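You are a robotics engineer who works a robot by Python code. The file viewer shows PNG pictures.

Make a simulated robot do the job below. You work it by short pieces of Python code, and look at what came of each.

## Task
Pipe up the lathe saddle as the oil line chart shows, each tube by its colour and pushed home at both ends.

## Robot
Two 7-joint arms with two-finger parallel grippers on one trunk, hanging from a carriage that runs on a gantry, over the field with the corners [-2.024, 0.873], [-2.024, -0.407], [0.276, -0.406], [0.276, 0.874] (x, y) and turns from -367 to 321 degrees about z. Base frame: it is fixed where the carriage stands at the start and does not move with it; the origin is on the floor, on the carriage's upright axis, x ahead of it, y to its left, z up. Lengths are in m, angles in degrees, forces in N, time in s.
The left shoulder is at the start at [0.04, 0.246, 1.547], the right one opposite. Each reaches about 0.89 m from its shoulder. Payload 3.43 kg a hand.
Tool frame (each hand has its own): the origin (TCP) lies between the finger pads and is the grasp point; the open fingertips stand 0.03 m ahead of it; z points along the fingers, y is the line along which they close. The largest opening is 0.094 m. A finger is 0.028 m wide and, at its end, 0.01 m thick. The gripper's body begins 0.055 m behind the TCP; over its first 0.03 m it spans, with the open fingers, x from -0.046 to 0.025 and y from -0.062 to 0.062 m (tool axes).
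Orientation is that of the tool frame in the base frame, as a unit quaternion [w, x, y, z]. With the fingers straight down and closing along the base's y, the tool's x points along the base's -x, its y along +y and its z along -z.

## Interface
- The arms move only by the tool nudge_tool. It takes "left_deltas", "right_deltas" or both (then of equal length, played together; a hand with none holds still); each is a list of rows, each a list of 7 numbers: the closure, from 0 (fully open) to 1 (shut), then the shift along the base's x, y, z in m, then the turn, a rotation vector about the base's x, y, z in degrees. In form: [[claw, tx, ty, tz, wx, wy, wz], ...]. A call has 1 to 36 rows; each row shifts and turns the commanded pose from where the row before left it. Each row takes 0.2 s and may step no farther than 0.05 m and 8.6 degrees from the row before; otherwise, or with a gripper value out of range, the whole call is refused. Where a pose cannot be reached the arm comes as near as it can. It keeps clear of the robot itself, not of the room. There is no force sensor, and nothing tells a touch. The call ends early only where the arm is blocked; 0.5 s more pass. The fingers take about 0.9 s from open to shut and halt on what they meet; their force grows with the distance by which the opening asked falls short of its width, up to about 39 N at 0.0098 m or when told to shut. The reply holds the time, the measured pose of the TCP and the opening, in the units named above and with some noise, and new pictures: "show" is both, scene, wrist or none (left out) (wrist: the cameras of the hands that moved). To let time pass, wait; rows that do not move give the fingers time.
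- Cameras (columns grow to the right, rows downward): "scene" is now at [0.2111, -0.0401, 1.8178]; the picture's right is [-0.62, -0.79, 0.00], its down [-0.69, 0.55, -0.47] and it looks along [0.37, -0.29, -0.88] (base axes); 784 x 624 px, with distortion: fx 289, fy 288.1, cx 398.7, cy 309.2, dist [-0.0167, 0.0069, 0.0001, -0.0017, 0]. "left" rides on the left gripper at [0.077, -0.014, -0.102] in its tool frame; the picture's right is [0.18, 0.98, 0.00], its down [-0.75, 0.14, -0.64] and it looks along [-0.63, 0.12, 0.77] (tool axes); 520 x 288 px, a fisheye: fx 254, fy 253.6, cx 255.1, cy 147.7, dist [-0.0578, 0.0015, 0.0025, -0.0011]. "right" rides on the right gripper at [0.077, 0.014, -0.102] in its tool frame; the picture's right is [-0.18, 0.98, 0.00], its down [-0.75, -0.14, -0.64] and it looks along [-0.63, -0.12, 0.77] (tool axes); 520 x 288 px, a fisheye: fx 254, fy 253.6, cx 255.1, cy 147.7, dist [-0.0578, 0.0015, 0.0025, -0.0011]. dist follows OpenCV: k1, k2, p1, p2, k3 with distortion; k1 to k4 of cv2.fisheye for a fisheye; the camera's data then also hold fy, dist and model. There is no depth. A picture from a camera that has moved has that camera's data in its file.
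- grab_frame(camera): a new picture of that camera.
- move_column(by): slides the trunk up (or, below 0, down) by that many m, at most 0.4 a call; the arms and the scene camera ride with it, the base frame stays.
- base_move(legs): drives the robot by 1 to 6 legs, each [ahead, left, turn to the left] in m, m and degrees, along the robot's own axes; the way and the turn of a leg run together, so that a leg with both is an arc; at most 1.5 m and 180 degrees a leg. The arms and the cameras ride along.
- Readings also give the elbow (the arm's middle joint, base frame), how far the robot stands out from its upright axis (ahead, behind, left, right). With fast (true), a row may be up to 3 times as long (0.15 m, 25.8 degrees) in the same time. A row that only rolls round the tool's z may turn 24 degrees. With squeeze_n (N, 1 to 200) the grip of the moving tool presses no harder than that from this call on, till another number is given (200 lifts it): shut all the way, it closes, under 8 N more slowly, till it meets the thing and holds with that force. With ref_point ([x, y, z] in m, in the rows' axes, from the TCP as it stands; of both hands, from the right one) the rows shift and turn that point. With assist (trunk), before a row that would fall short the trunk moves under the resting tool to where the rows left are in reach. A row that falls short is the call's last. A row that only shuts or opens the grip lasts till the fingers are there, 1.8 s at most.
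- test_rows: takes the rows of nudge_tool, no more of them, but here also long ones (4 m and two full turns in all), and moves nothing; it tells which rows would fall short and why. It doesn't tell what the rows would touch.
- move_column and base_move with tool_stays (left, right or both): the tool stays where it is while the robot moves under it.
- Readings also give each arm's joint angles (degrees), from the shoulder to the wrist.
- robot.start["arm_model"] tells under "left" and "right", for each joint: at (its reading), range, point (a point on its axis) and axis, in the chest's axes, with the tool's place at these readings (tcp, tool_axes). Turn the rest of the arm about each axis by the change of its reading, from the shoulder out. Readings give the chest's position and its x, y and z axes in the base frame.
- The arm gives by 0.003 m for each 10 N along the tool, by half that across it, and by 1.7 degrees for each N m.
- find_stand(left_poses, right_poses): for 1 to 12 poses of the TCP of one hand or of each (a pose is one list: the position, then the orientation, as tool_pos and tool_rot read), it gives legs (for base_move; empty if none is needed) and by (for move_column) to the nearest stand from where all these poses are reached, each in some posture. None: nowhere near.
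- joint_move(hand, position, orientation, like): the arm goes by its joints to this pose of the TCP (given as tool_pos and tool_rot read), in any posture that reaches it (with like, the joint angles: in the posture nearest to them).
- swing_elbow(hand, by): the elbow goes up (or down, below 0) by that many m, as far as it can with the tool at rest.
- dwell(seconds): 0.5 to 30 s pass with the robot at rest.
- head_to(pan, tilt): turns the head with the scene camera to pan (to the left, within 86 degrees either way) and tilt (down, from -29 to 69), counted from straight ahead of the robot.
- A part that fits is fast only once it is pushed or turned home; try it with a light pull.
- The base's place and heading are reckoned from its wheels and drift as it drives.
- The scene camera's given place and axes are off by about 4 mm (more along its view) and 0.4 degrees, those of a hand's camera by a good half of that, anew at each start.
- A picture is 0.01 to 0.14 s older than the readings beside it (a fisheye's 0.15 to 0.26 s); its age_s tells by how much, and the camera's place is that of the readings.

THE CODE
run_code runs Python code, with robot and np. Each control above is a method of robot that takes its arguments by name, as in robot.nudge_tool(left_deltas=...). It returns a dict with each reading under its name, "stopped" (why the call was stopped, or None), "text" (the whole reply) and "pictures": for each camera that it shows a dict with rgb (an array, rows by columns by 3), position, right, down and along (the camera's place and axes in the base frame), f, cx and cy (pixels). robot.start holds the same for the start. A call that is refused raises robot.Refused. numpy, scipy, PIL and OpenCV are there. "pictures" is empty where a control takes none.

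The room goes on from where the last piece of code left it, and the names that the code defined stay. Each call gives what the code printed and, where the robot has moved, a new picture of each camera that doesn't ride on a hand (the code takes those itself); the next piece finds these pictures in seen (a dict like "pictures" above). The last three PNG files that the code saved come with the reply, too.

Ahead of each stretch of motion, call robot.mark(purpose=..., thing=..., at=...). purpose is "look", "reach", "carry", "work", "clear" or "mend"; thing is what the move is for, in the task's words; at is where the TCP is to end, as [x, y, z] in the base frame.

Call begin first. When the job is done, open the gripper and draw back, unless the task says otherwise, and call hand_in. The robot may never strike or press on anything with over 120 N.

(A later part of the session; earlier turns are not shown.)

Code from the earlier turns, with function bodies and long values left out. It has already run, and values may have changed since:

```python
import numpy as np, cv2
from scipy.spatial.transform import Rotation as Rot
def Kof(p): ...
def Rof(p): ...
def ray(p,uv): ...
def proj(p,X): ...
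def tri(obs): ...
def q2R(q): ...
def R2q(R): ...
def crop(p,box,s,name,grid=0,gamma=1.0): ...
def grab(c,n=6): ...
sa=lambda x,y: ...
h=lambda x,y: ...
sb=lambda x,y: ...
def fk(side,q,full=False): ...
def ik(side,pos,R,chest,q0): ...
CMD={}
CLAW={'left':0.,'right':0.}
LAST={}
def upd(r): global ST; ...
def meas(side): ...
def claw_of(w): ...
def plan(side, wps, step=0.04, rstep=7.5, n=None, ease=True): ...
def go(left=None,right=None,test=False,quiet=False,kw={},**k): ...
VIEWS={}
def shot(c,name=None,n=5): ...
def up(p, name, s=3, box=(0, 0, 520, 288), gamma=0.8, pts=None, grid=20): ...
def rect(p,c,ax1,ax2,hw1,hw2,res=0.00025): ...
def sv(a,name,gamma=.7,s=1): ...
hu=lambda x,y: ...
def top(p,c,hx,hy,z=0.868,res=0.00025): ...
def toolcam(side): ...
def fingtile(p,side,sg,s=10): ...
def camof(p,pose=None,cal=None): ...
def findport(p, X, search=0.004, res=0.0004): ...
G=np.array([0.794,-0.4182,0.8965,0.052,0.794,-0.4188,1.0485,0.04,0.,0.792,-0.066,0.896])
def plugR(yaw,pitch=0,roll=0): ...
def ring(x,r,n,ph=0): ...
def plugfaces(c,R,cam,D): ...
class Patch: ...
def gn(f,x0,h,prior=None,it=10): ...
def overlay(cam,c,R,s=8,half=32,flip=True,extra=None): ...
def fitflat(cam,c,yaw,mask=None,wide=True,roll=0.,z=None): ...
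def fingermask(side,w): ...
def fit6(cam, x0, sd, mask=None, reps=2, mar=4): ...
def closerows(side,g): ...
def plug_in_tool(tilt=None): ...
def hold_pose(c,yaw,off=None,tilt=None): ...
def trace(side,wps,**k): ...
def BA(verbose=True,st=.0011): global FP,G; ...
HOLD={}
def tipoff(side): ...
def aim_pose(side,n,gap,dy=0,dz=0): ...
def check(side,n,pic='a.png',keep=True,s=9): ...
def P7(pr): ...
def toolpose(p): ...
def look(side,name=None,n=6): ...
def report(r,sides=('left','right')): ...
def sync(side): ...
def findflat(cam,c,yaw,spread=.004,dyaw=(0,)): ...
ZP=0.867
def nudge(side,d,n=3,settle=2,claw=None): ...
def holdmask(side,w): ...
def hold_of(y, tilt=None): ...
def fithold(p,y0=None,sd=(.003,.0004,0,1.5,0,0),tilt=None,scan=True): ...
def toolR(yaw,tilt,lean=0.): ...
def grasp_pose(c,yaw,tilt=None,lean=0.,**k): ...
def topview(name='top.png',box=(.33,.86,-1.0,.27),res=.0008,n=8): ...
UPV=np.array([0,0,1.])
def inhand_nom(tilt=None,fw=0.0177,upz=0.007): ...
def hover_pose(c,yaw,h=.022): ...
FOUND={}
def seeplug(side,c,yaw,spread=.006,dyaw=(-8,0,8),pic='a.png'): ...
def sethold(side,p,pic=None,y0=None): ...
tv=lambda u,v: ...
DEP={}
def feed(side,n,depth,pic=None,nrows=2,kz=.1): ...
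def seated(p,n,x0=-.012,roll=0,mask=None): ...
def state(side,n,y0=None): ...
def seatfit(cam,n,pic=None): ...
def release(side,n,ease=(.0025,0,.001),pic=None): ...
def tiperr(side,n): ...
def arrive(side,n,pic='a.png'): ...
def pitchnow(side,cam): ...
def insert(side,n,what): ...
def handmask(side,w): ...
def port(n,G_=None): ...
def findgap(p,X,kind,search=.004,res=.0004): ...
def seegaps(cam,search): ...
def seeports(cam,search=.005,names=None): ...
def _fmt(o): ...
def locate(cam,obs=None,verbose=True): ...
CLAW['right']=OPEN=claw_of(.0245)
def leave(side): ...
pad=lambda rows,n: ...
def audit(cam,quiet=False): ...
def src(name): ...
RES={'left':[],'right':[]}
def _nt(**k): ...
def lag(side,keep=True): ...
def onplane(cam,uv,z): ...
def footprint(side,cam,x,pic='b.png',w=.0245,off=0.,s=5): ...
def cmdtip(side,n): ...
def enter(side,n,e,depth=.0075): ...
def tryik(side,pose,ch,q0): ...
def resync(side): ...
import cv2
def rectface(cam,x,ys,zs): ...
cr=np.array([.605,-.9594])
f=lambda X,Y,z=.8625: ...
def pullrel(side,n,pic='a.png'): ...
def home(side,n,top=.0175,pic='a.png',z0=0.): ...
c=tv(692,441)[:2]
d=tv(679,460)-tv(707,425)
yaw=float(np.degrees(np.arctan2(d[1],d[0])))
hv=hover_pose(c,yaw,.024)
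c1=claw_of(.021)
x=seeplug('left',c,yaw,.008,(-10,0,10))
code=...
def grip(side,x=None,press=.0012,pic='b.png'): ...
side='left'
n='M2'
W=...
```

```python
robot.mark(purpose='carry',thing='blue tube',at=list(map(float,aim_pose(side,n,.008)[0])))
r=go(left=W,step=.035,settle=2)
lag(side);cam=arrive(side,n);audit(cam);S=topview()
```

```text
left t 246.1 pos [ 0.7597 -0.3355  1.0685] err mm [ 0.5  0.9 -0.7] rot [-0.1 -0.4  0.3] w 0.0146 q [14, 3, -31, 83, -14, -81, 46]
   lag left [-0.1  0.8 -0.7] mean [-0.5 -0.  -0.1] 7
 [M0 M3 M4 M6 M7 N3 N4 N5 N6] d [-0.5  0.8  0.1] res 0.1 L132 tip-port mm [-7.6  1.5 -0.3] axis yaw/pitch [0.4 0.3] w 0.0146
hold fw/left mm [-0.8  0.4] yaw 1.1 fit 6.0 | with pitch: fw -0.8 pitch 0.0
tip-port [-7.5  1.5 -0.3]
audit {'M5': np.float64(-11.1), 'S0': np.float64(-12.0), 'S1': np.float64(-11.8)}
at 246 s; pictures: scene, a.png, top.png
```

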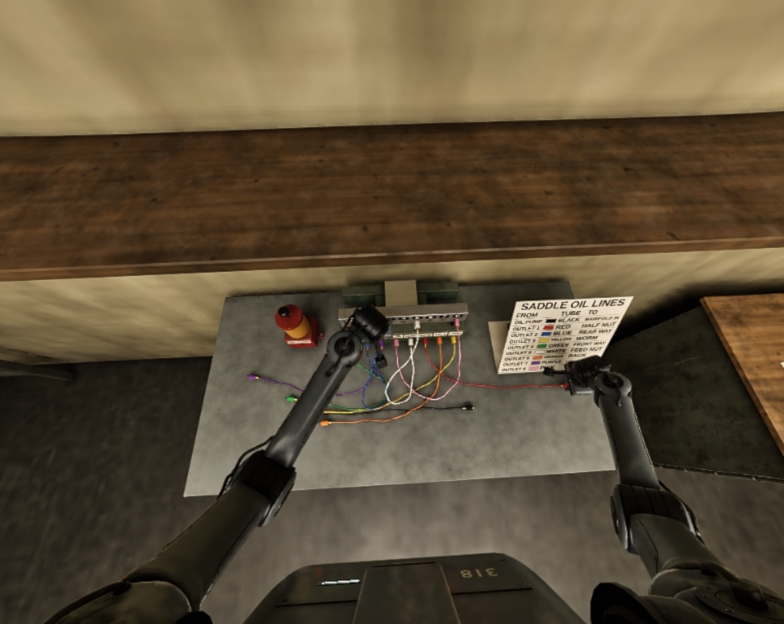

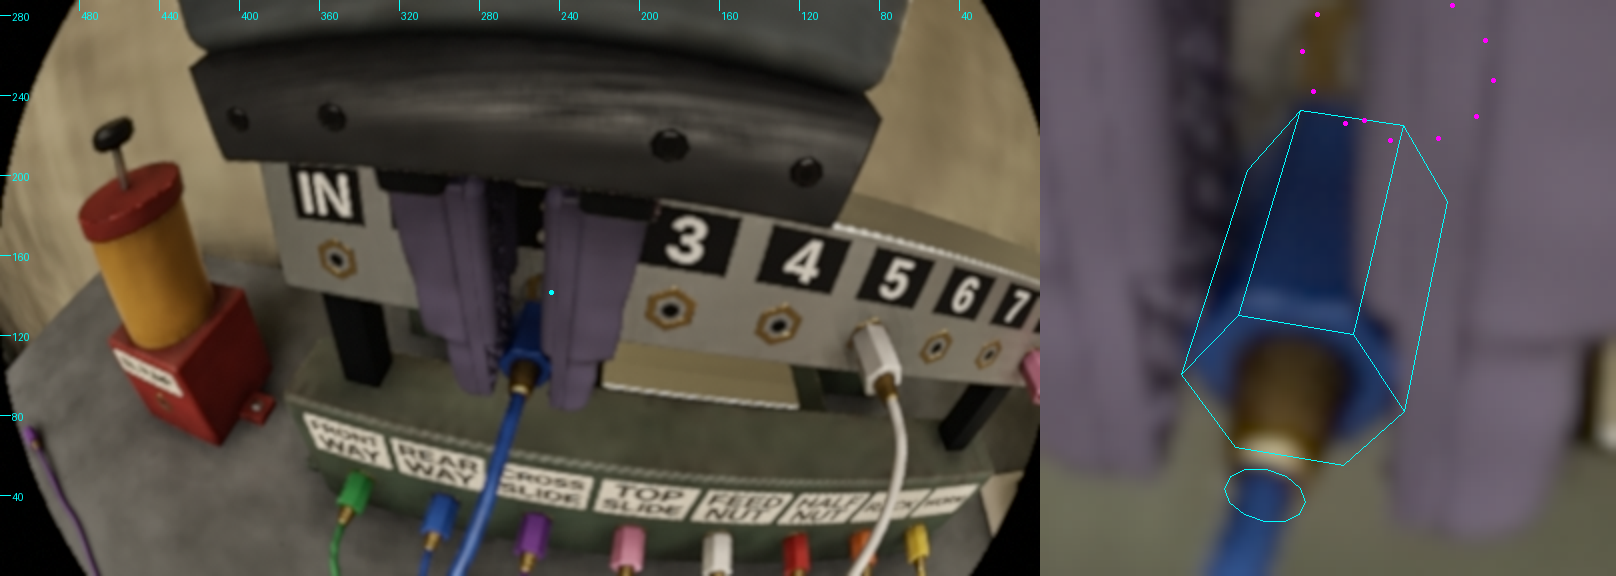

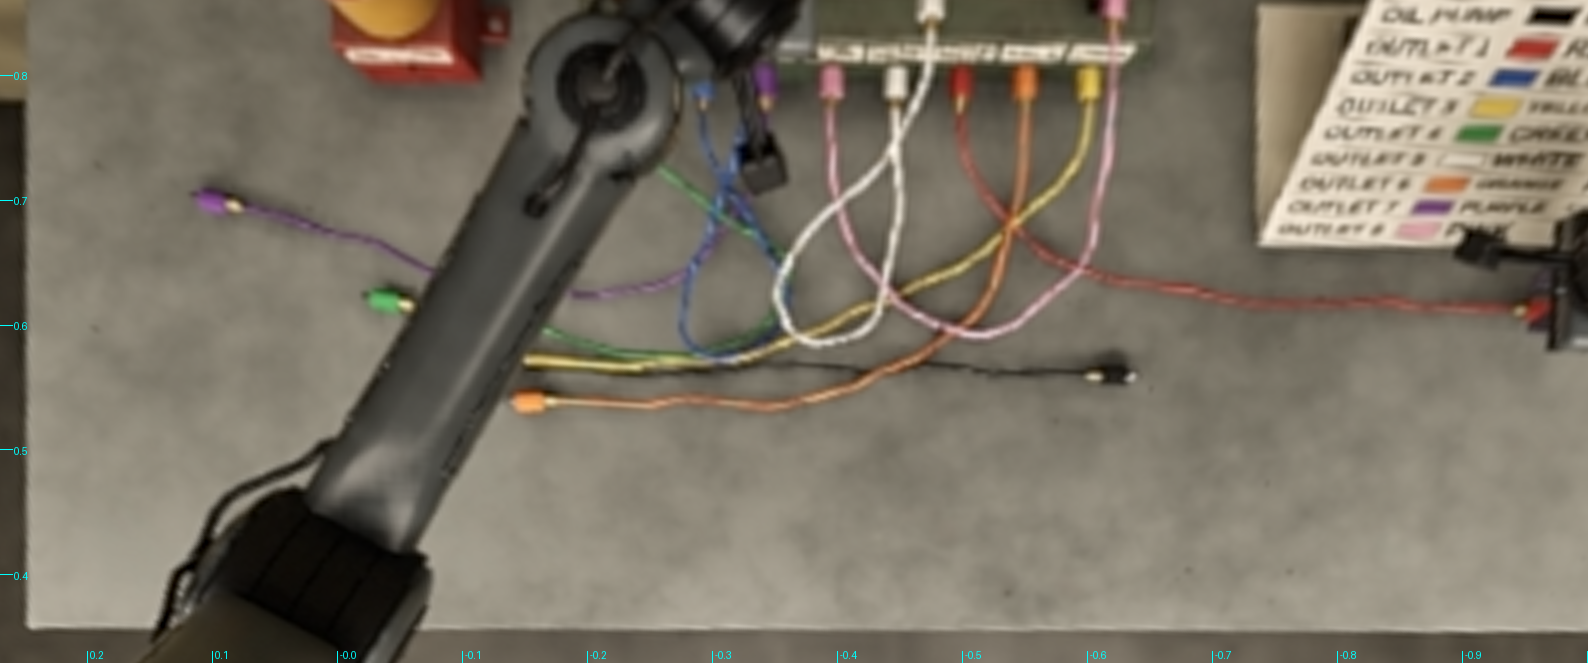

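```python
x=insert(side,n,'blue tube into outlet 2')
```

```text
[M0 M4 M6 M7 N3 N4 N5 N6] d [-0.5 -0.3 -0. ] res 0.1 L133 tip-port mm [-1.9 -0.2 -0.4] axis yaw/pitch [ 0.1 -0.1] w 0.0146
 [M0 M3 M4 M6 M7 N0 N3 N4 N5] d [-0.8 -0.2  0.8] res 0.2 L134 tip-port mm [ 2.3 -0.2 -0.4] axis yaw/pitch [ 0.1 -0.8] w 0.0146
   pitch -0.0 -1.8 slip -0.5
   cmd tip [ 7.2 -1.   1.1]
 [M0 M3 M4 M6 M7 N0 N3 N4 N5] d [-0.5 -0.2  0.1] res 0.2 L135 tip-port mm [ 7.  -0.1 -0.5] axis yaw/pitch [-0.  -1.5] w 0.0146
   pitch -3.1 slip -1.2
 [M0 M3 M4 M6 M7 N0 N3 N4 N5] d [-0.8 -0.3  0.3] res 0.2 L136 tip-port mm [ 7.  -0.1 -0.6] axis yaw/pitch [-0.  -1.9] w 0.0146
   pitch -1.8 slip -0.9
Traceback (most recent call last):
  File "code135", line 1, in <module>
    x=insert(side,n,'blue tube into outlet 2')
AssertionError: not home
at 250 s; pictures: scene, a.png
```

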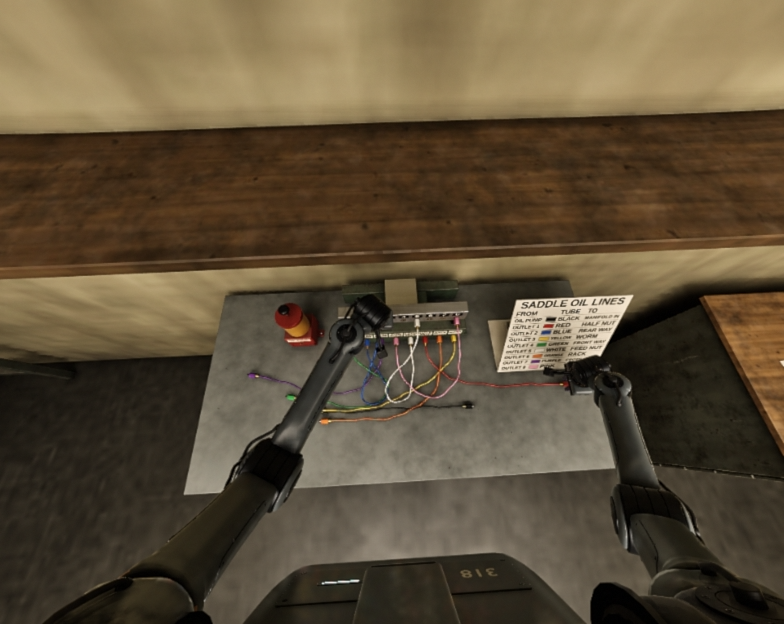

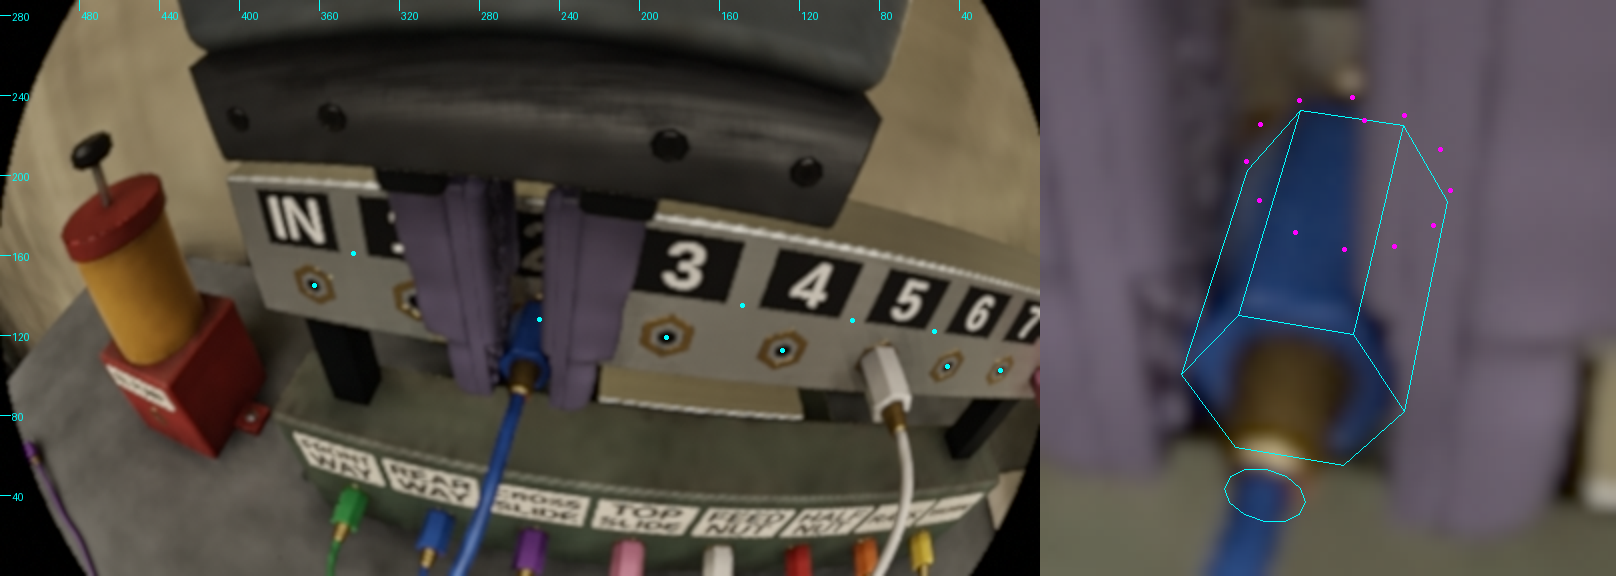

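```python
x=pullrel(side,n)
code='''
REFH={}
def holdpatch(side,cam):
    t,R=cam['tp'];c,Rp=HOLD[side];X=t+R@(c+Rp@[-.014,0,0]);u=np.ravel(proj(cam,X));v=np.ravel(proj(cam,X+R@Rp@[.001,0,0]))-u
    return u,v
def slipnow(side,cam):
    im0,u,v=REFH[side];im=np.asarray(cam['rgb'],np.float32);k=4
    def cut(a,h): return cv2.resize(cv2.getRectSubPix(a,(2*h+1,2*h+5),(float(u[0]),float(u[1]))),None,fx=k,fy=k,interpolation=cv2.INTER_CUBIC)
    s=cv2.matchTemplate(cut(im,15),cut(im0,9),cv2.TM_CCOEFF_NORMED);i,j=np.unravel_index(np.argmax(s),s.shape)
    d=(np.array([j,i])-(np.array(s.shape[::-1])-1)/2)/k
    return float(d@v/(v@v))*.001,float(s[i,j])
_pitch0=globals().get('_pitch0',pitchnow);_arrive0=globals().get('_arrive0',arrive)
def pitchnow(side,cam):
    p,_=_pitch0(side,cam);sl,q=slipnow(side,cam)
    if q<.8: print('   (slip match weak %.2f)'%q)
    return p,sl
def arrive(side,n,pic='a.png'):
    cam=_arrive0(side,n,pic);REFH[side]=(np.asarray(cam['rgb'],np.float32),*holdpatch(side,cam));return cam
'''
open('lib24.py','w').write(code);exec(code)
c0=camof(VIEWS['L132']);c0['tp']=VIEWS['L132']['tp'];REFH['left']=(np.asarray(c0['rgb'],np.float32),*holdpatch('left',c0))
for k in['L133','L134','L135','L136','L138']: print(k,slipnow('left',VIEWS[k]))
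S=topview()
```

```text
[M0 M3 M4 M6 M7 N0 N3 N4 N5] d [-0.8 -0.3  0.3] res 0.2 L137 tip-port mm [ 7.1 -0.1 -0.6] axis yaw/pitch [-0.  -1.9] w 0.0146
   back by [-15.4   0.   -5.2]
 [M0 M3 M4 M6 M7 N0 N3 N4 N5] d [-0.4  0.2 -0. ] res 0.2 L138 tip-port mm [ 7.1 -0.1 -0.5] axis yaw/pitch [ 0.2 -0. ] w 0.0146
   under light pull moved 0.1 cmd tip [ 5.4 -0.9 -0. ]
 [M0 M4 M6 M7 N3 N4 N5] d [-0.1  0.2 -0.4] res 0.1 L139 tip-port mm [ 7.5 -0.7  0.5] axis yaw/pitch [ 0.2 -0. ] w 0.0244
seat M2 [-10.83  -0.1   -0.56] [ 0.4 -2.3  1.1] 3.36
   lag left [0.6 0.8 0.6] mean [-0.3  0.1  0. ] 8
L133 (-0.00022458128232293002, 0.9774631857872009)
L134 (0.0, 0.9592627882957458)
L135 (-0.00022458128232293002, 0.858268678188324)
L136 (-0.0003547596401514177, 0.9057903289794922)
L138 (-0.00022458128232293002, 0.823236882686615)
at 252 s; pictures: scene, a.png, top.png
```

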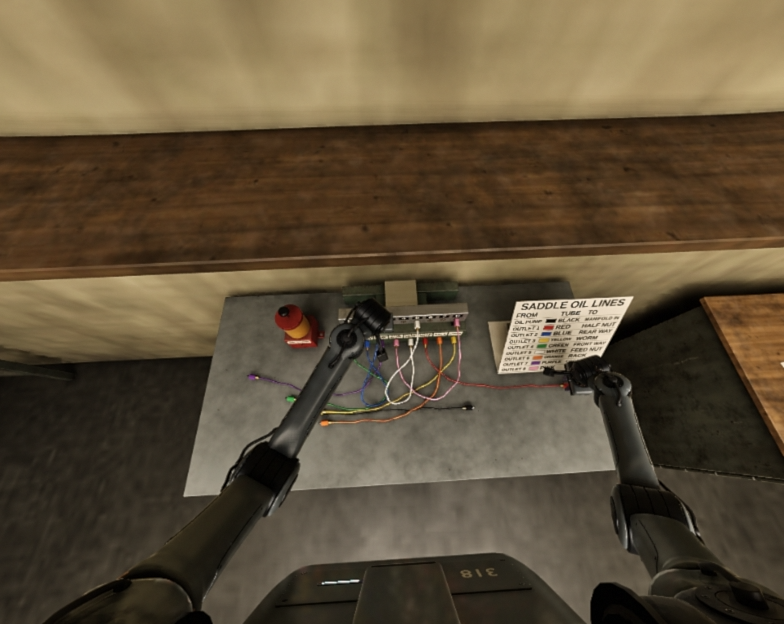

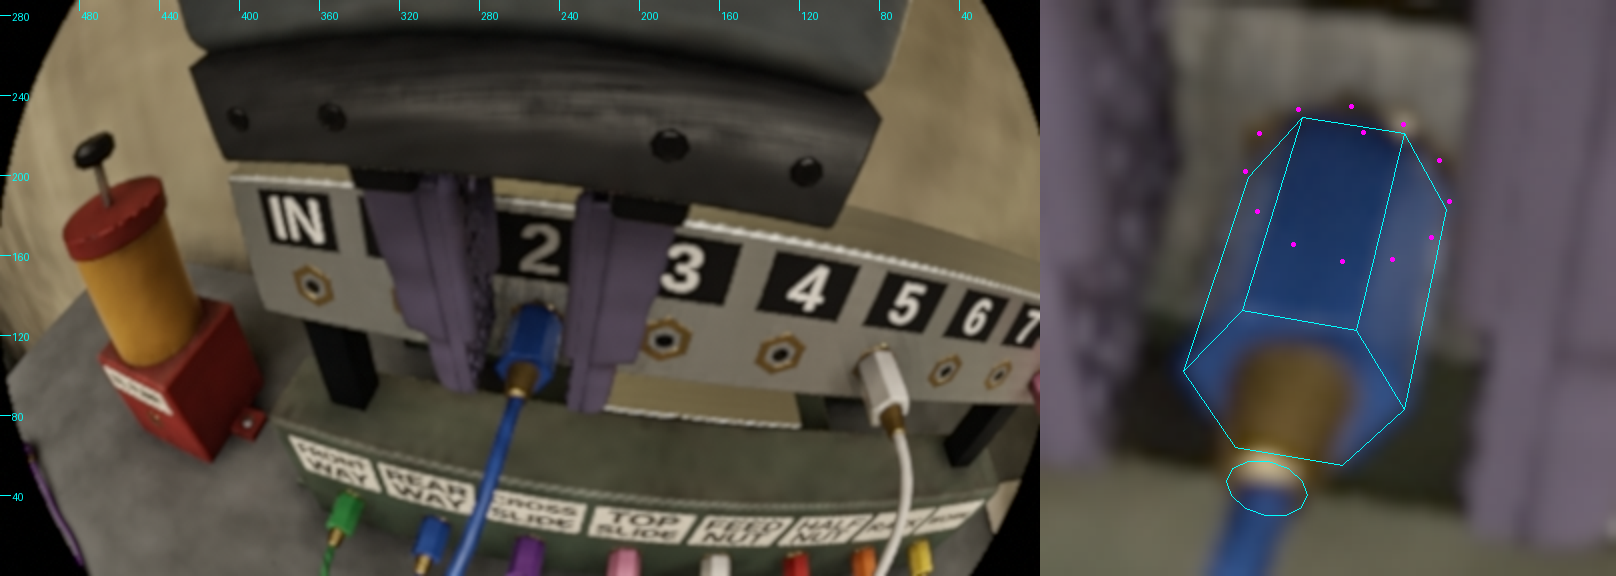

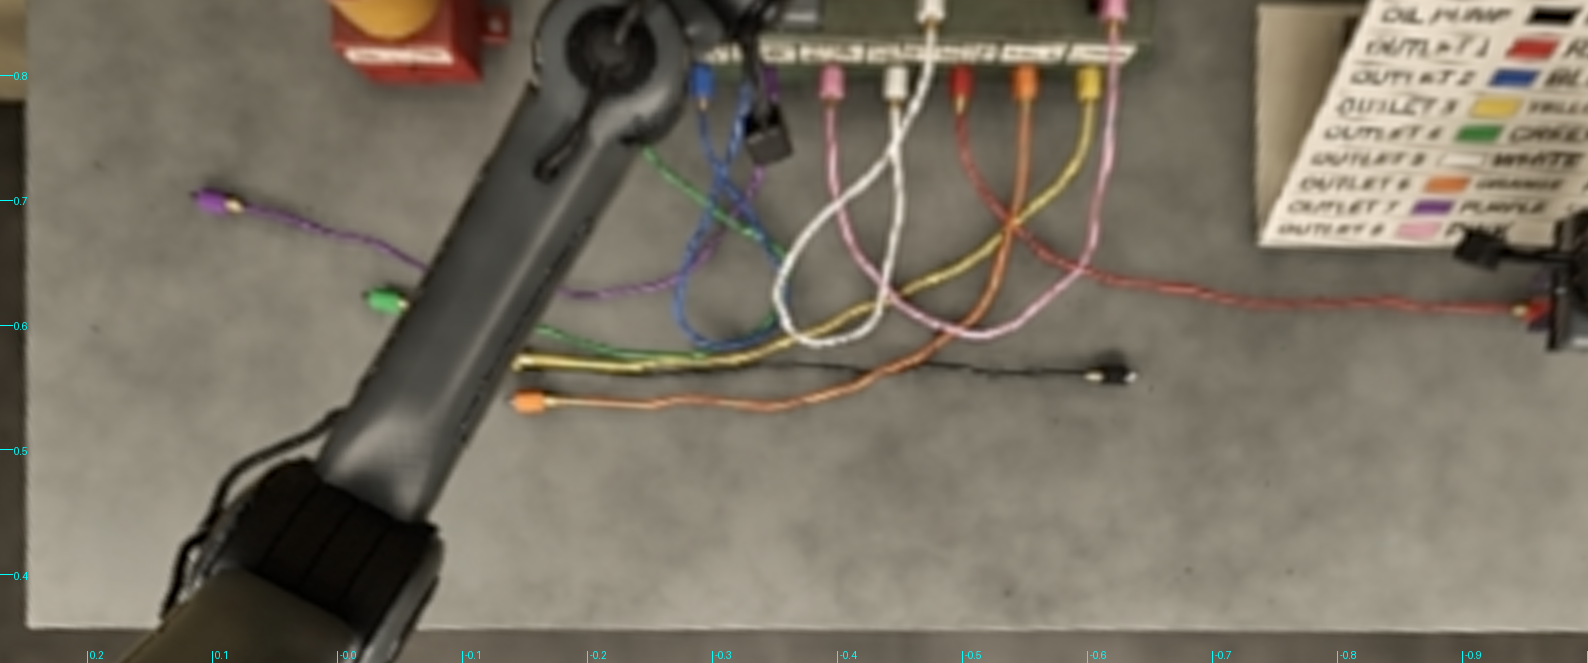

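```python
x=seeplug('right',cr,-93,.008,(-8,0,8))
cp=tv(212,202)[:2];d=tv(194,198)-tv(240,208);yawp=float(np.degrees(np.arctan2(d[1],d[0])));print(cp,yawp)
```

```text
plug [  0.6061  -0.9582   0.867  -92.221 ] fit 2.31 | free pitch/roll [ 1.9 -1.4] 2.18
[0.6914 0.1014] 77.73522627210758
at 252 s; pictures: a.png
```

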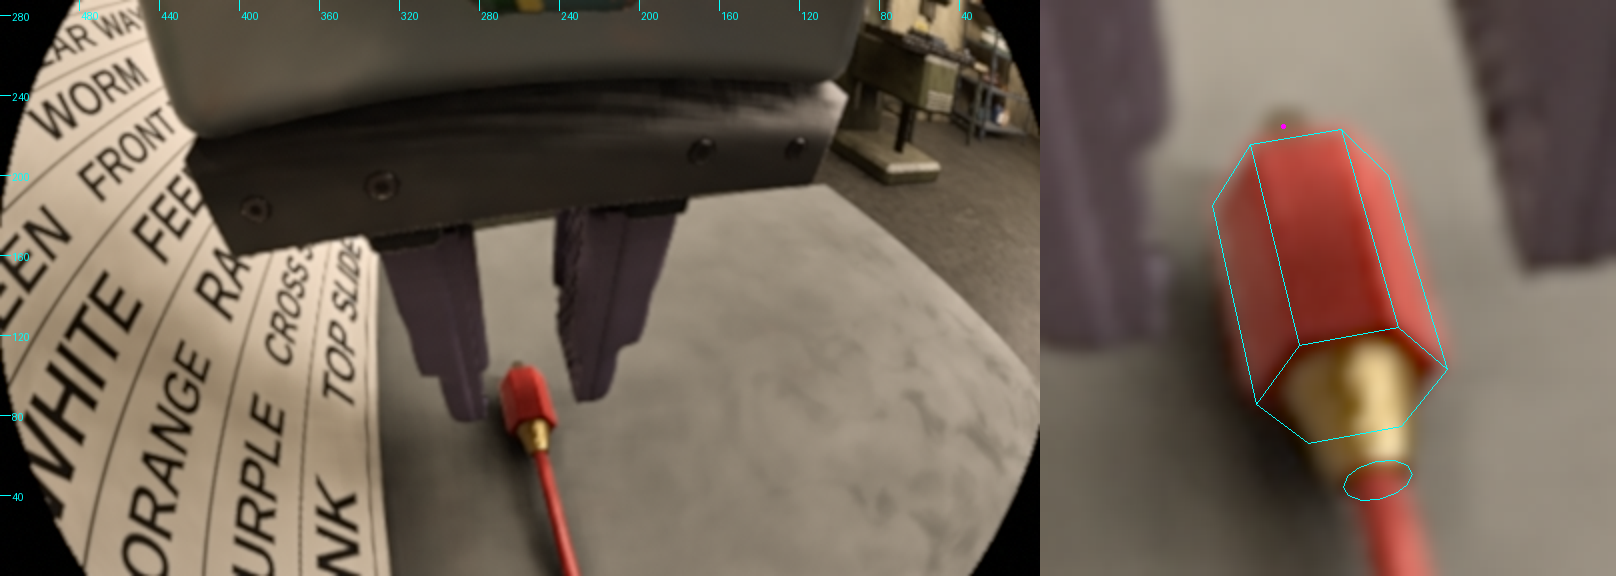

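```python
side='right';n='M1';RES['right']=RES['right'][:]; lag('right')
robot.mark(purpose='reach',thing='red tube',at=[float(v) for v in grasp_pose(FOUND[side][1][:3],FOUND[side][1][3])[0]])
y=grip(side,pic='b.png');resync('right');resync('left')
W=[grasp_pose((.600,-.945,.90),-92),grasp_pose((.535,-.80,1.0),-84),grasp_pose((.50,-.58,1.075),-58),grasp_pose((.57,-.39,1.11),-25),aim_pose(side,n,.04,dz=.022),aim_pose(side,n,.008)]
hvp=hover_pose(cp,yawp,.024)
WL=[leave('left'),grasp_pose((.665,-.26,1.085),18),grasp_pose((.64,-.05,1.03),55),grasp_pose((.685,.085,.93),75),hvp]
go(right=W,left=WL,step=.037,settle=2,test=True)
```

```text
lag right [ 2.1 -0.3  1.3] mean [ 0.5 -0.1  0.9] 4
right t 254.4 pos [ 0.6079 -0.9452  0.8923] err mm [1.4 1.1 1. ] rot [-0.1 -0.2  0.3] w 0.0143 q [2, 27, 6, 51, -22, -53, 102]
hold fw/left mm [ 0.6 -0.3] yaw 0.6 fit 5.4 | with pitch: fw 1.1 pitch -6.9
29 rows: every row is in reach
at 254 s; pictures: scene, b.png
```

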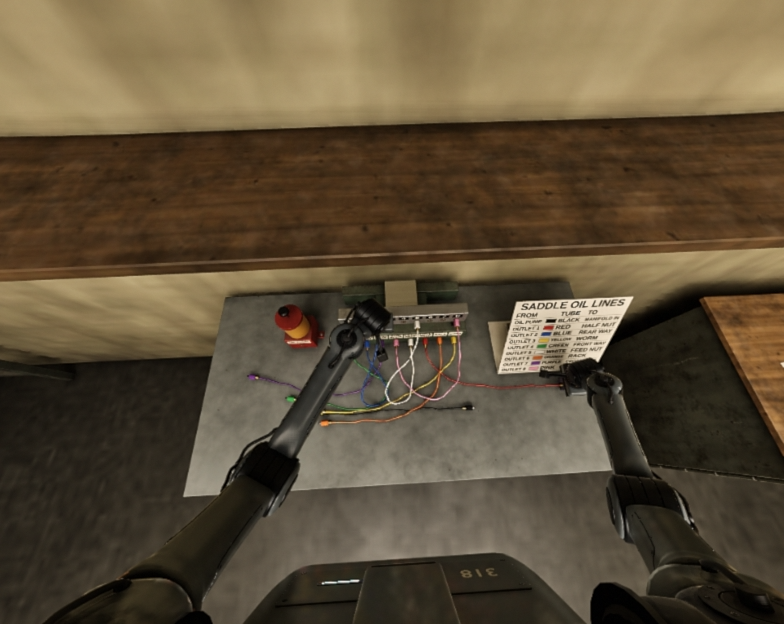

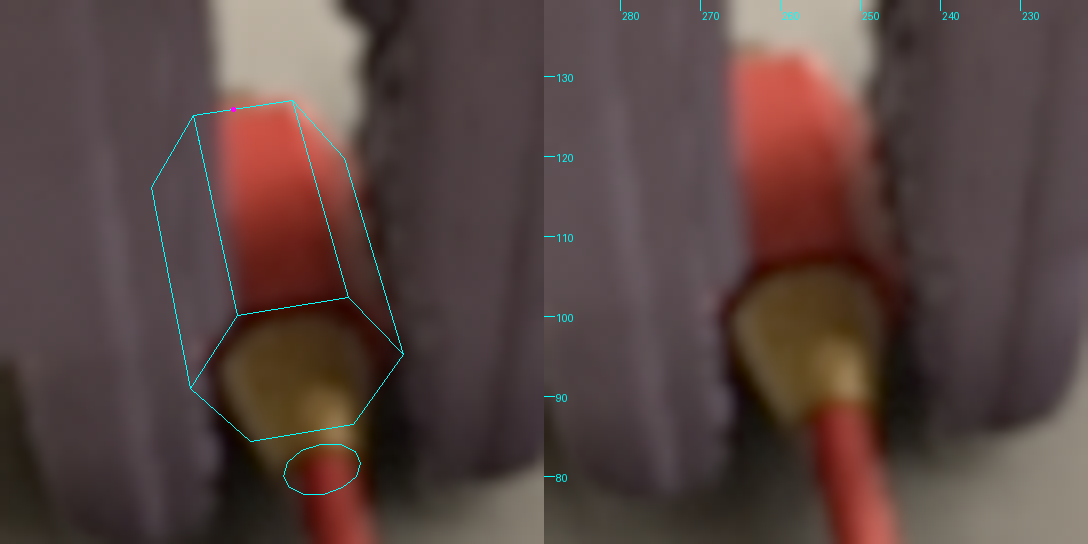

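```python
robot.mark(purpose='carry',thing='red tube',at=list(map(float,aim_pose(side,n,.008)[0])))
r=go(right=W,left=WL,step=.037,settle=2)
lag(side);lag('left');cam=arrive(side,n);audit(cam);S=topview()
```

```text
left t 260.3 pos [0.6887 0.0897 0.9162] err mm [-0.2 -0.1 -0.3] rot [-0.1  0.   0. ] w 0.0244 q [7, 12, 11, 59, 4, -62, 61]
right t 260.3 pos [ 0.7585 -0.296   1.0678] err mm [ 1.4  0.4 -0.5] rot [-0.1 -0.3  0.1] w 0.0143 q [36, -7, -53, 57, -45, -71, 95]
   lag right [1.9 0.3 0.4] mean [0.8 0.  0.8] 5
   lag left [-0.5  0.  -0.3] mean [-0.4  0.1 -0. ] 9
 [M3 M4 M6 M7 N3 N4] d [-0.6 -0.6  1. ] res 0.2 R141 tip-port mm [-6.6  0.5  0.5] axis yaw/pitch [0.3 0.2] w 0.0143
hold fw/left mm [ 1.2 -0.5] yaw -2.1 fit 5.2 | with pitch: fw 1.0 pitch -0.5
tip-port [-6.   0.5  0.5]
audit {'M5': np.float64(-11.1), 'S2': np.float64(-11.5), 'S3': np.float64(-10.6)}
at 260 s; pictures: scene, a.png, top.png
```

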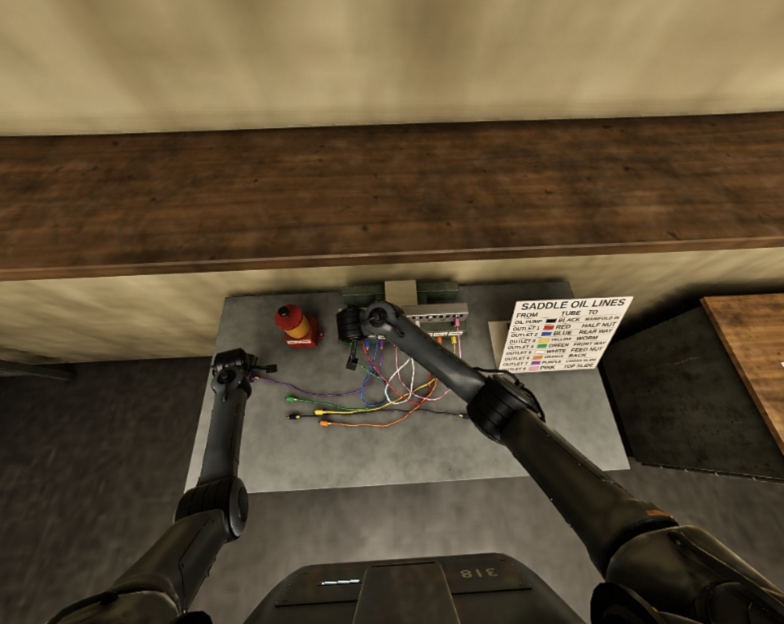

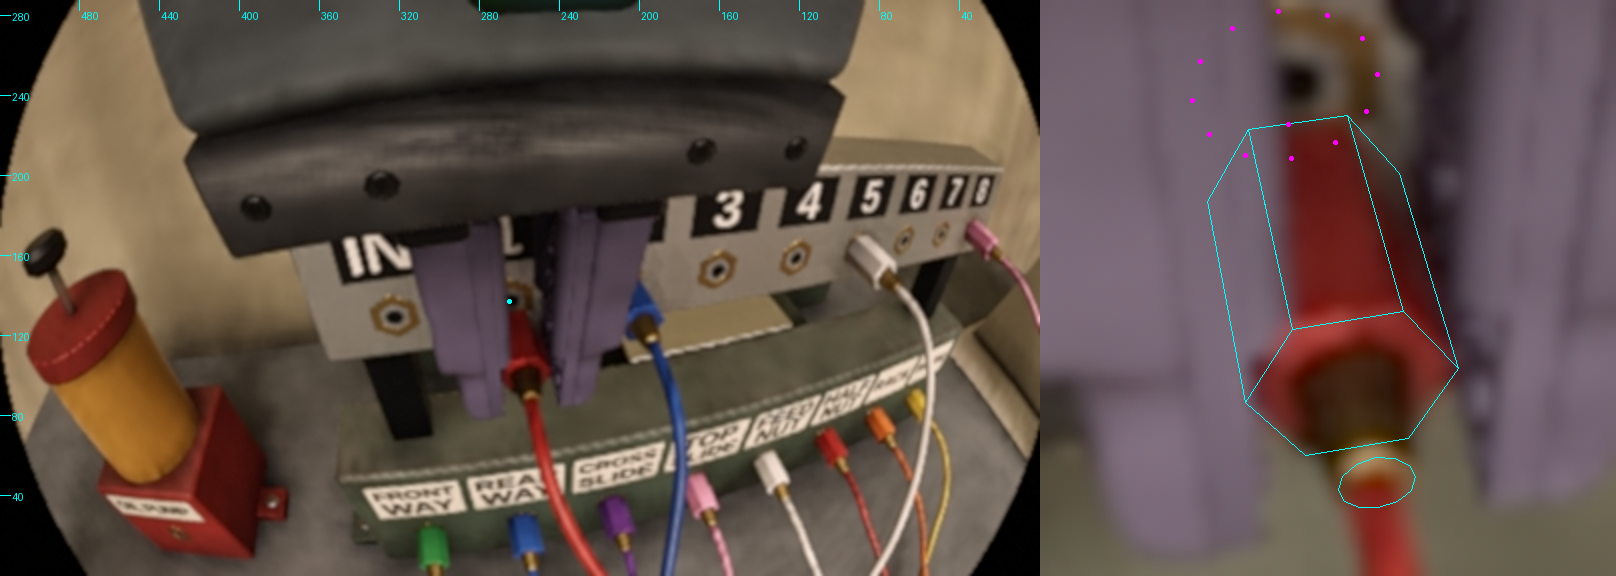

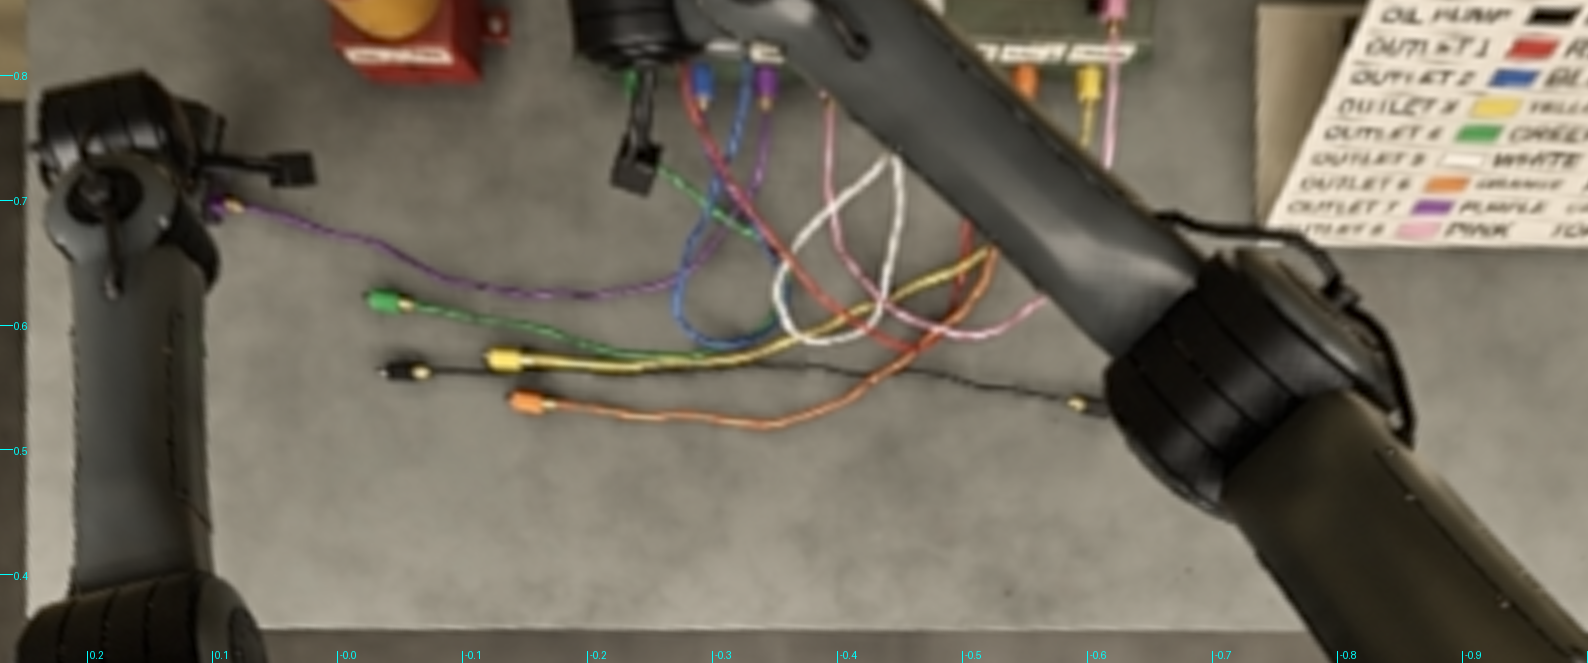

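```python
Y,u,s=findport(cam,port('M0'),search=.003);print(np.round((Y-port('M0'))*1000,2),s)
assert np.abs(Y-port('M0')).max()<.0006
x=insert(side,n,'red tube into outlet 1')
```

```text
[ 0.   -0.27  0.3 ] 1.5220391750335693
 [M3 M4 M6 M7 N3 N4] d [-0.7 -0.4  0.8] res 0.1 R142 tip-port mm [-1.6 -1.3 -0.8] axis yaw/pitch [ 0.1 -0.3] w 0.0143
 [M3 M4 M6 M7 N3 N4] d [ 0.1 -0.5  1.4] res 0.1 R143 tip-port mm [-1.7  0.6  0.2] axis yaw/pitch [ 0.2 -0.3] w 0.0143
 [M3 M4 M6 M7 N3 N4] d [-0.8  0.6  0.9] res 0.3 R144 tip-port mm [ 3.2 -0.2 -0.1] axis yaw/pitch [ 0.1 -0.6] w 0.0143
   pitch 2.9 -0.9 slip -0.4
Traceback (most recent call last):
  File "code140", line 3, in <module>
    x=insert(side,n,'red tube into outlet 1')
AssertionError: not entered
at 263 s; pictures: scene, a.png
```

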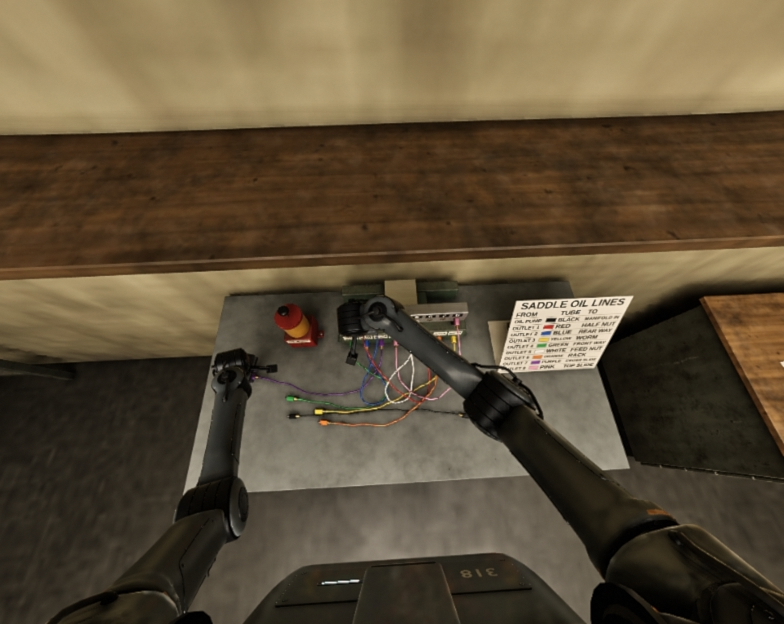

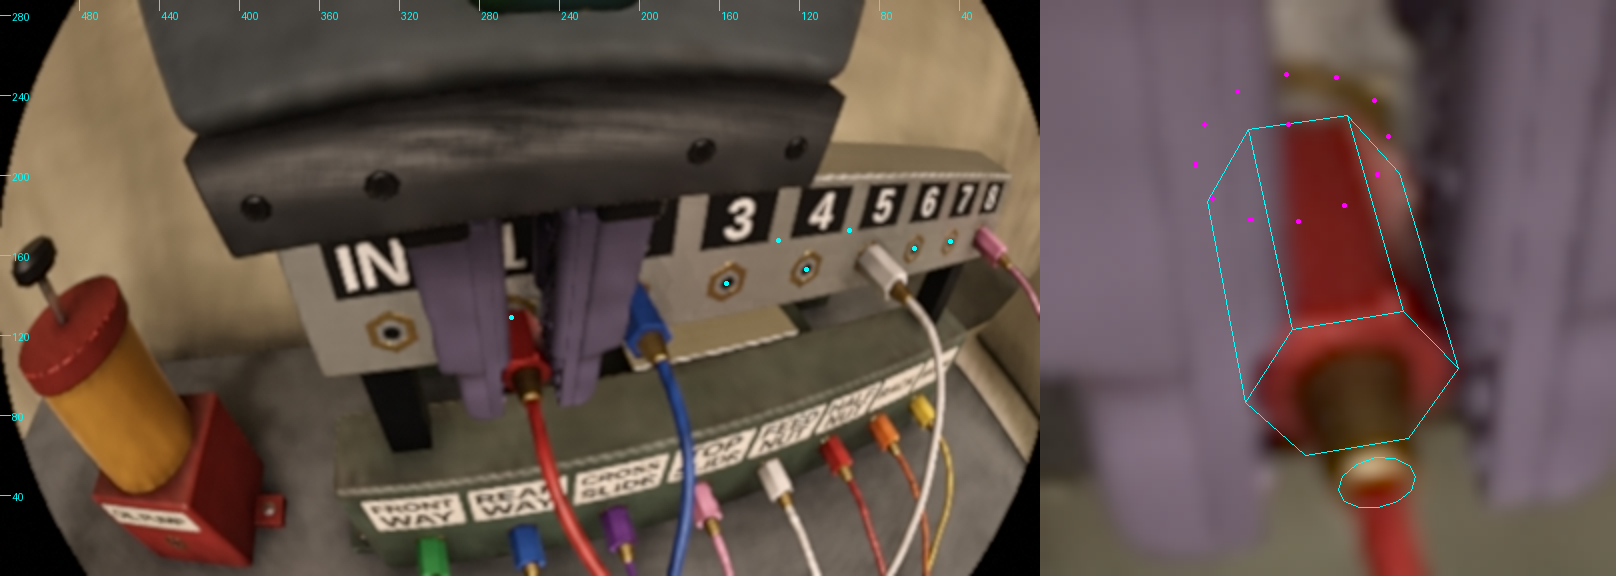

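```python
x=home(side,n)
```

```text
cmd tip [7.4 0.3 0.6]
 [M0 M3 M4 M6 M7 N2 N3 N4] d [0.1 0.3 0.8] res 0.2 R145 tip-port mm [ 7.8  0.2 -0.1] axis yaw/pitch [ 0.3 -1.2] w 0.0143
   pitch -1.0 slip -0.4
 [M0 M3 M4 M6 N2 N3 N4] d [-0.1  0.9  1. ] res 0.1 R146 tip-port mm [ 7.8  0.1 -0.1] axis yaw/pitch [ 0.4 -1.6] w 0.0143
   pitch -0.3 slip -0.6
 [M0 M3 M4 M6 N2 N3 N4] d [-0.1  0.9  1. ] res 0.1 R147 tip-port mm [ 7.8  0.1 -0.1] axis yaw/pitch [ 0.4 -1.6] w 0.0143
   back by [-14.8   0.   -4.6]
 [M0 M3 M4 M6 M7 N2 N3 N4] d [-0.1  0.4  0.7] res 0.1 R148 tip-port mm [7.7 0.1 0. ] axis yaw/pitch [0.1 0. ] w 0.0143
   under light pull moved -0.1 cmd tip [6.  0.5 0.4]
 [M3 M4 M6 M7 N3 N4] d [0.1 0.6 0.1] res 0.1 R149 tip-port mm [6.9 0.1 1. ] axis yaw/pitch [0.1 0. ] w 0.0246
seat M1 [-10.84  -0.05  -0.3 ] [ 0.2  0.2 -1.7] 3.22
   lag right [ 0.4 -0.8  1. ] mean [ 0.7 -0.1  0.8] 6
at 267 s; pictures: scene, a.png
```

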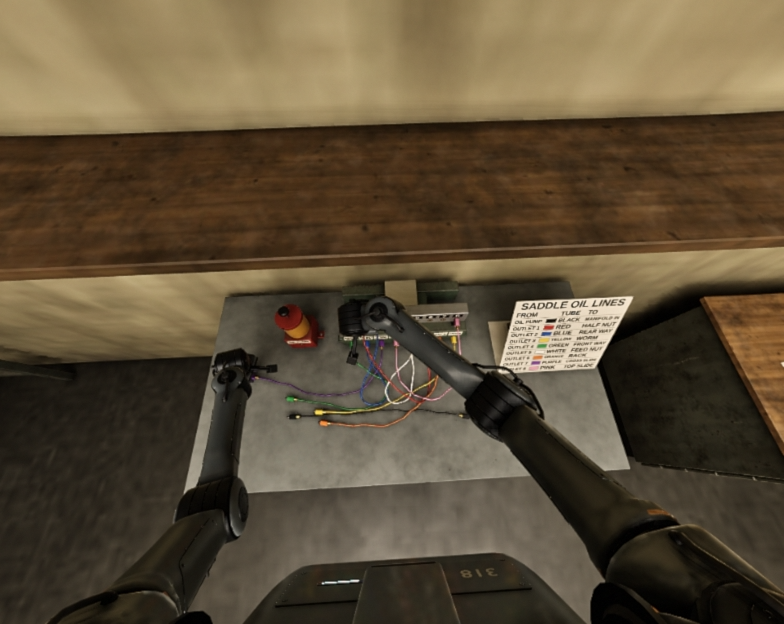

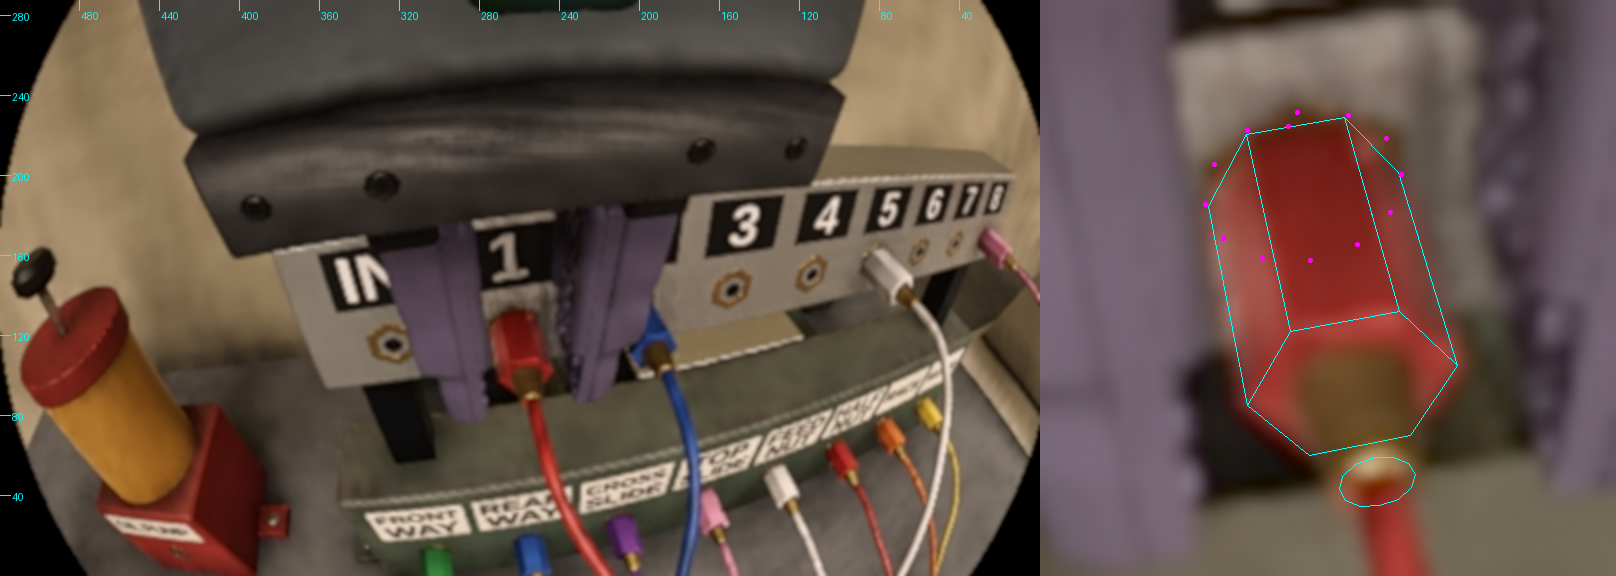

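```python
x=seeplug('left',cp,yawp,.008,(-8,0,8))
side='left';n='M7';HOLD['left']=hold_of(np.zeros(6));resync('left');resync('right')
def aim_pose(side,n,gap,dy=0,dz=0):
    c,Rp=HOLD[side];R=Rot.from_euler('z',G[8]).as_matrix()@Rot.from_euler('x',LEAN.get(n,0),degrees=True).as_matrix()@Rp.T
    return port(n)+[-gap,dy,dz]-R@tipoff(side),R
LEAN={}
WR=[leave('right'),grasp_pose((.68,-.36,1.09),-12),grasp_pose((.55,-.62,1.07),-55),grasp_pose((.50,-.80,1.0),-90)]
for ln in(0,-8,-14):
    LEAN['M7']=ln
    W=[grasp_pose((.68,.085,.90),78),grasp_pose((.62,-.04,1.03),68),grasp_pose((.59,-.26,1.11),45),grasp_pose((.665,-.47,1.10),12),aim_pose(side,n,.035,dz=.02),aim_pose(side,n,.008),aim_pose(side,n,-.021,dz=.005)]
    print(ln,aim_pose(side,n,0)[1][:,2]);go(left=W,right=WR,step=.04,test=True)
```

```text
plug [ 0.6905  0.1004  0.867  77.6825] fit 2.14 | free pitch/roll [1.2 2.5] 2.06
0 [ 0.2419  0.0007 -0.9703]
24 rows: every row is in reach
-8 [ 0.2423 -0.1344 -0.9609]
24 rows: every row is in reach
-14 [ 0.2426 -0.2341 -0.9415]
24 rows: every row is in reach
at 267 s; pictures: scene, a.png
```

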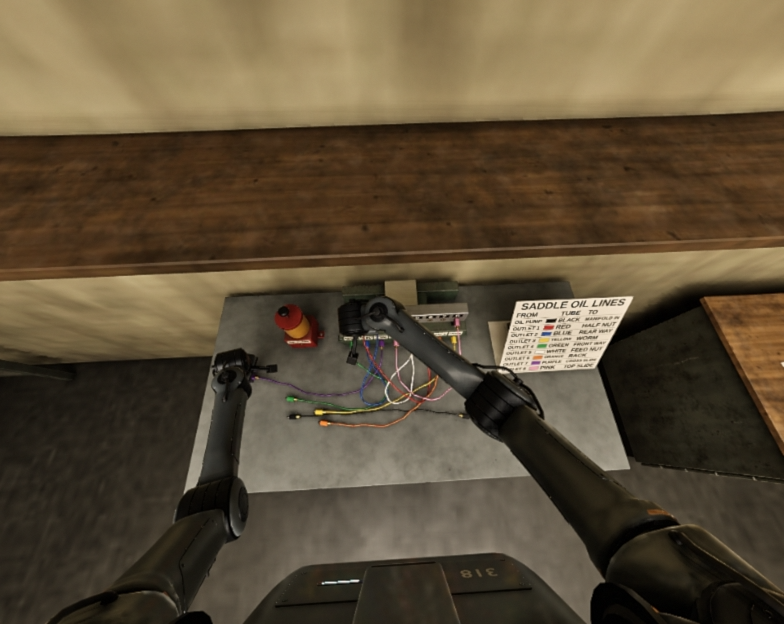

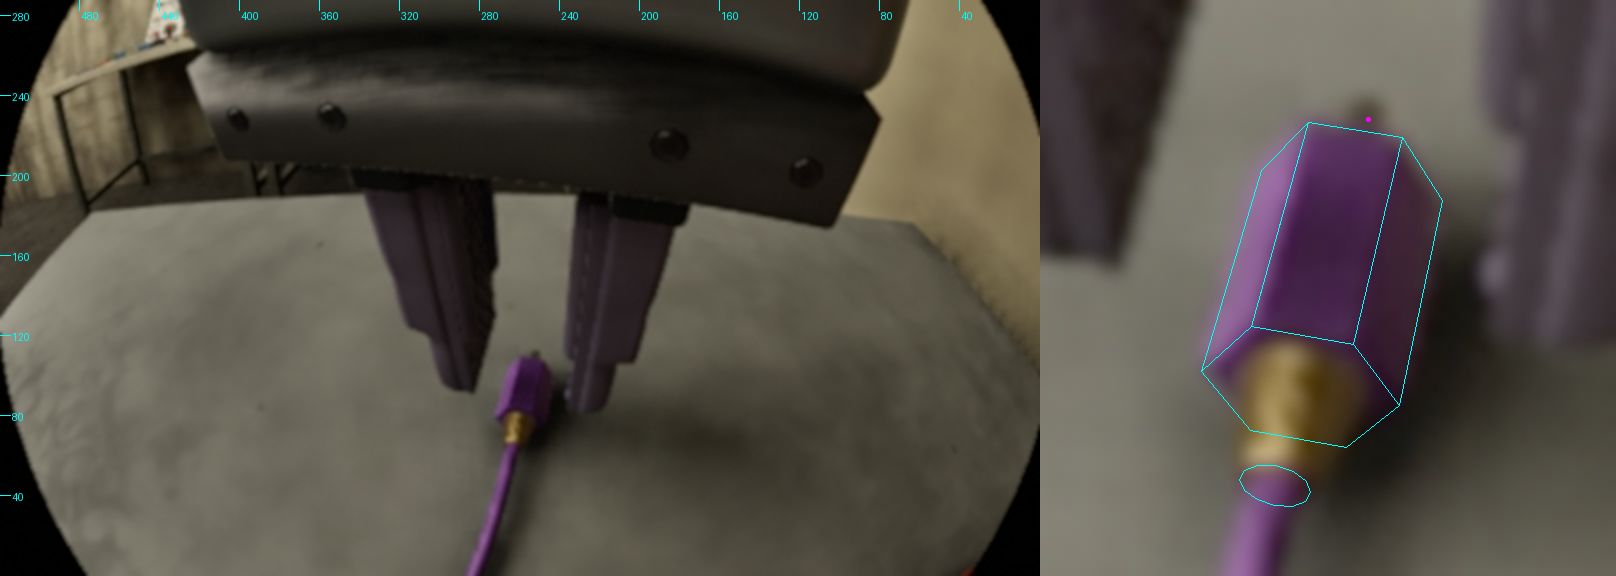

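```python
LEAN['M7']=-6
robot.mark(purpose='reach',thing='purple tube',at=[float(v) for v in grasp_pose(FOUND[side][1][:3],FOUND[side][1][3])[0]])
y=grip(side,pic='b.png');resync('left');resync('right')
assert .0135<LAST['left_grip_width']<.0152 and abs(y[0])<.003
W=[grasp_pose((.685,.088,.90),78),grasp_pose((.64,-.04,1.05),68),grasp_pose((.61,-.24,1.135),46),grasp_pose((.65,-.45,1.115),16),aim_pose(side,n,.035,dz=.02),aim_pose(side,n,.008)]
robot.mark(purpose='carry',thing='purple tube',at=list(map(float,aim_pose(side,n,.008)[0])))
r=go(left=W,right=WR,step=.037,settle=2)
lag(side);cam=arrive(side,n);audit(cam);S=topview()
```

```text
left t 268.8 pos [0.6886 0.0872 0.8926] err mm [ 0.6 -1.6  1.3] rot [ 0.3 -0.  -0.2] w 0.0143 q [10, 12, 10, 51, 5, -57, 62]
hold fw/left mm [ 0.4 -0. ] yaw -2.3 fit 5.2 | with pitch: fw 0.4 pitch -1.3
left t 275.1 pos [ 0.7579 -0.532   1.071 ] err mm [-0.7  1.7  1.9] rot [-0.3  0.1  0.1] w 0.0143 q [31, -14, -48, 55, -21, -70, 72]
right t 275.1 pos [ 0.5014 -0.7867  1.0261] err mm [1.4 1.4 0.6] rot [ 0.2 -0.  -0. ] w 0.0246 q [-30, 14, 17, 111, -41, -80, 122]
   lag left [-1.   1.8  1.9] mean [-0.4  0.2  0.2] 10
 [M3 M4 N3 N4] d [-0.3  0.4  0.6] res 0.1 L151 tip-port mm [-8.4  1.5  2.3] axis yaw/pitch [ 0.2 -0. ] w 0.0143
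hold fw/left mm [ 0.9 -0.1] yaw -0.7 fit 4.4 | with pitch: fw 0.9 pitch 0.0
tip-port [-7.9  1.5  2.3]
audit {'M1': np.float64(-11.3), 'M2': np.float64(-11.8), 'M5': np.float64(-11.2), 'M8': np.float64(-11.5), 'S4': np.float64(-11.6), 'S5': np.float64(-11.3), 'S6': np.float64(-11.1)}
at 275 s; pictures: scene, b.png, a.png, top.png
```

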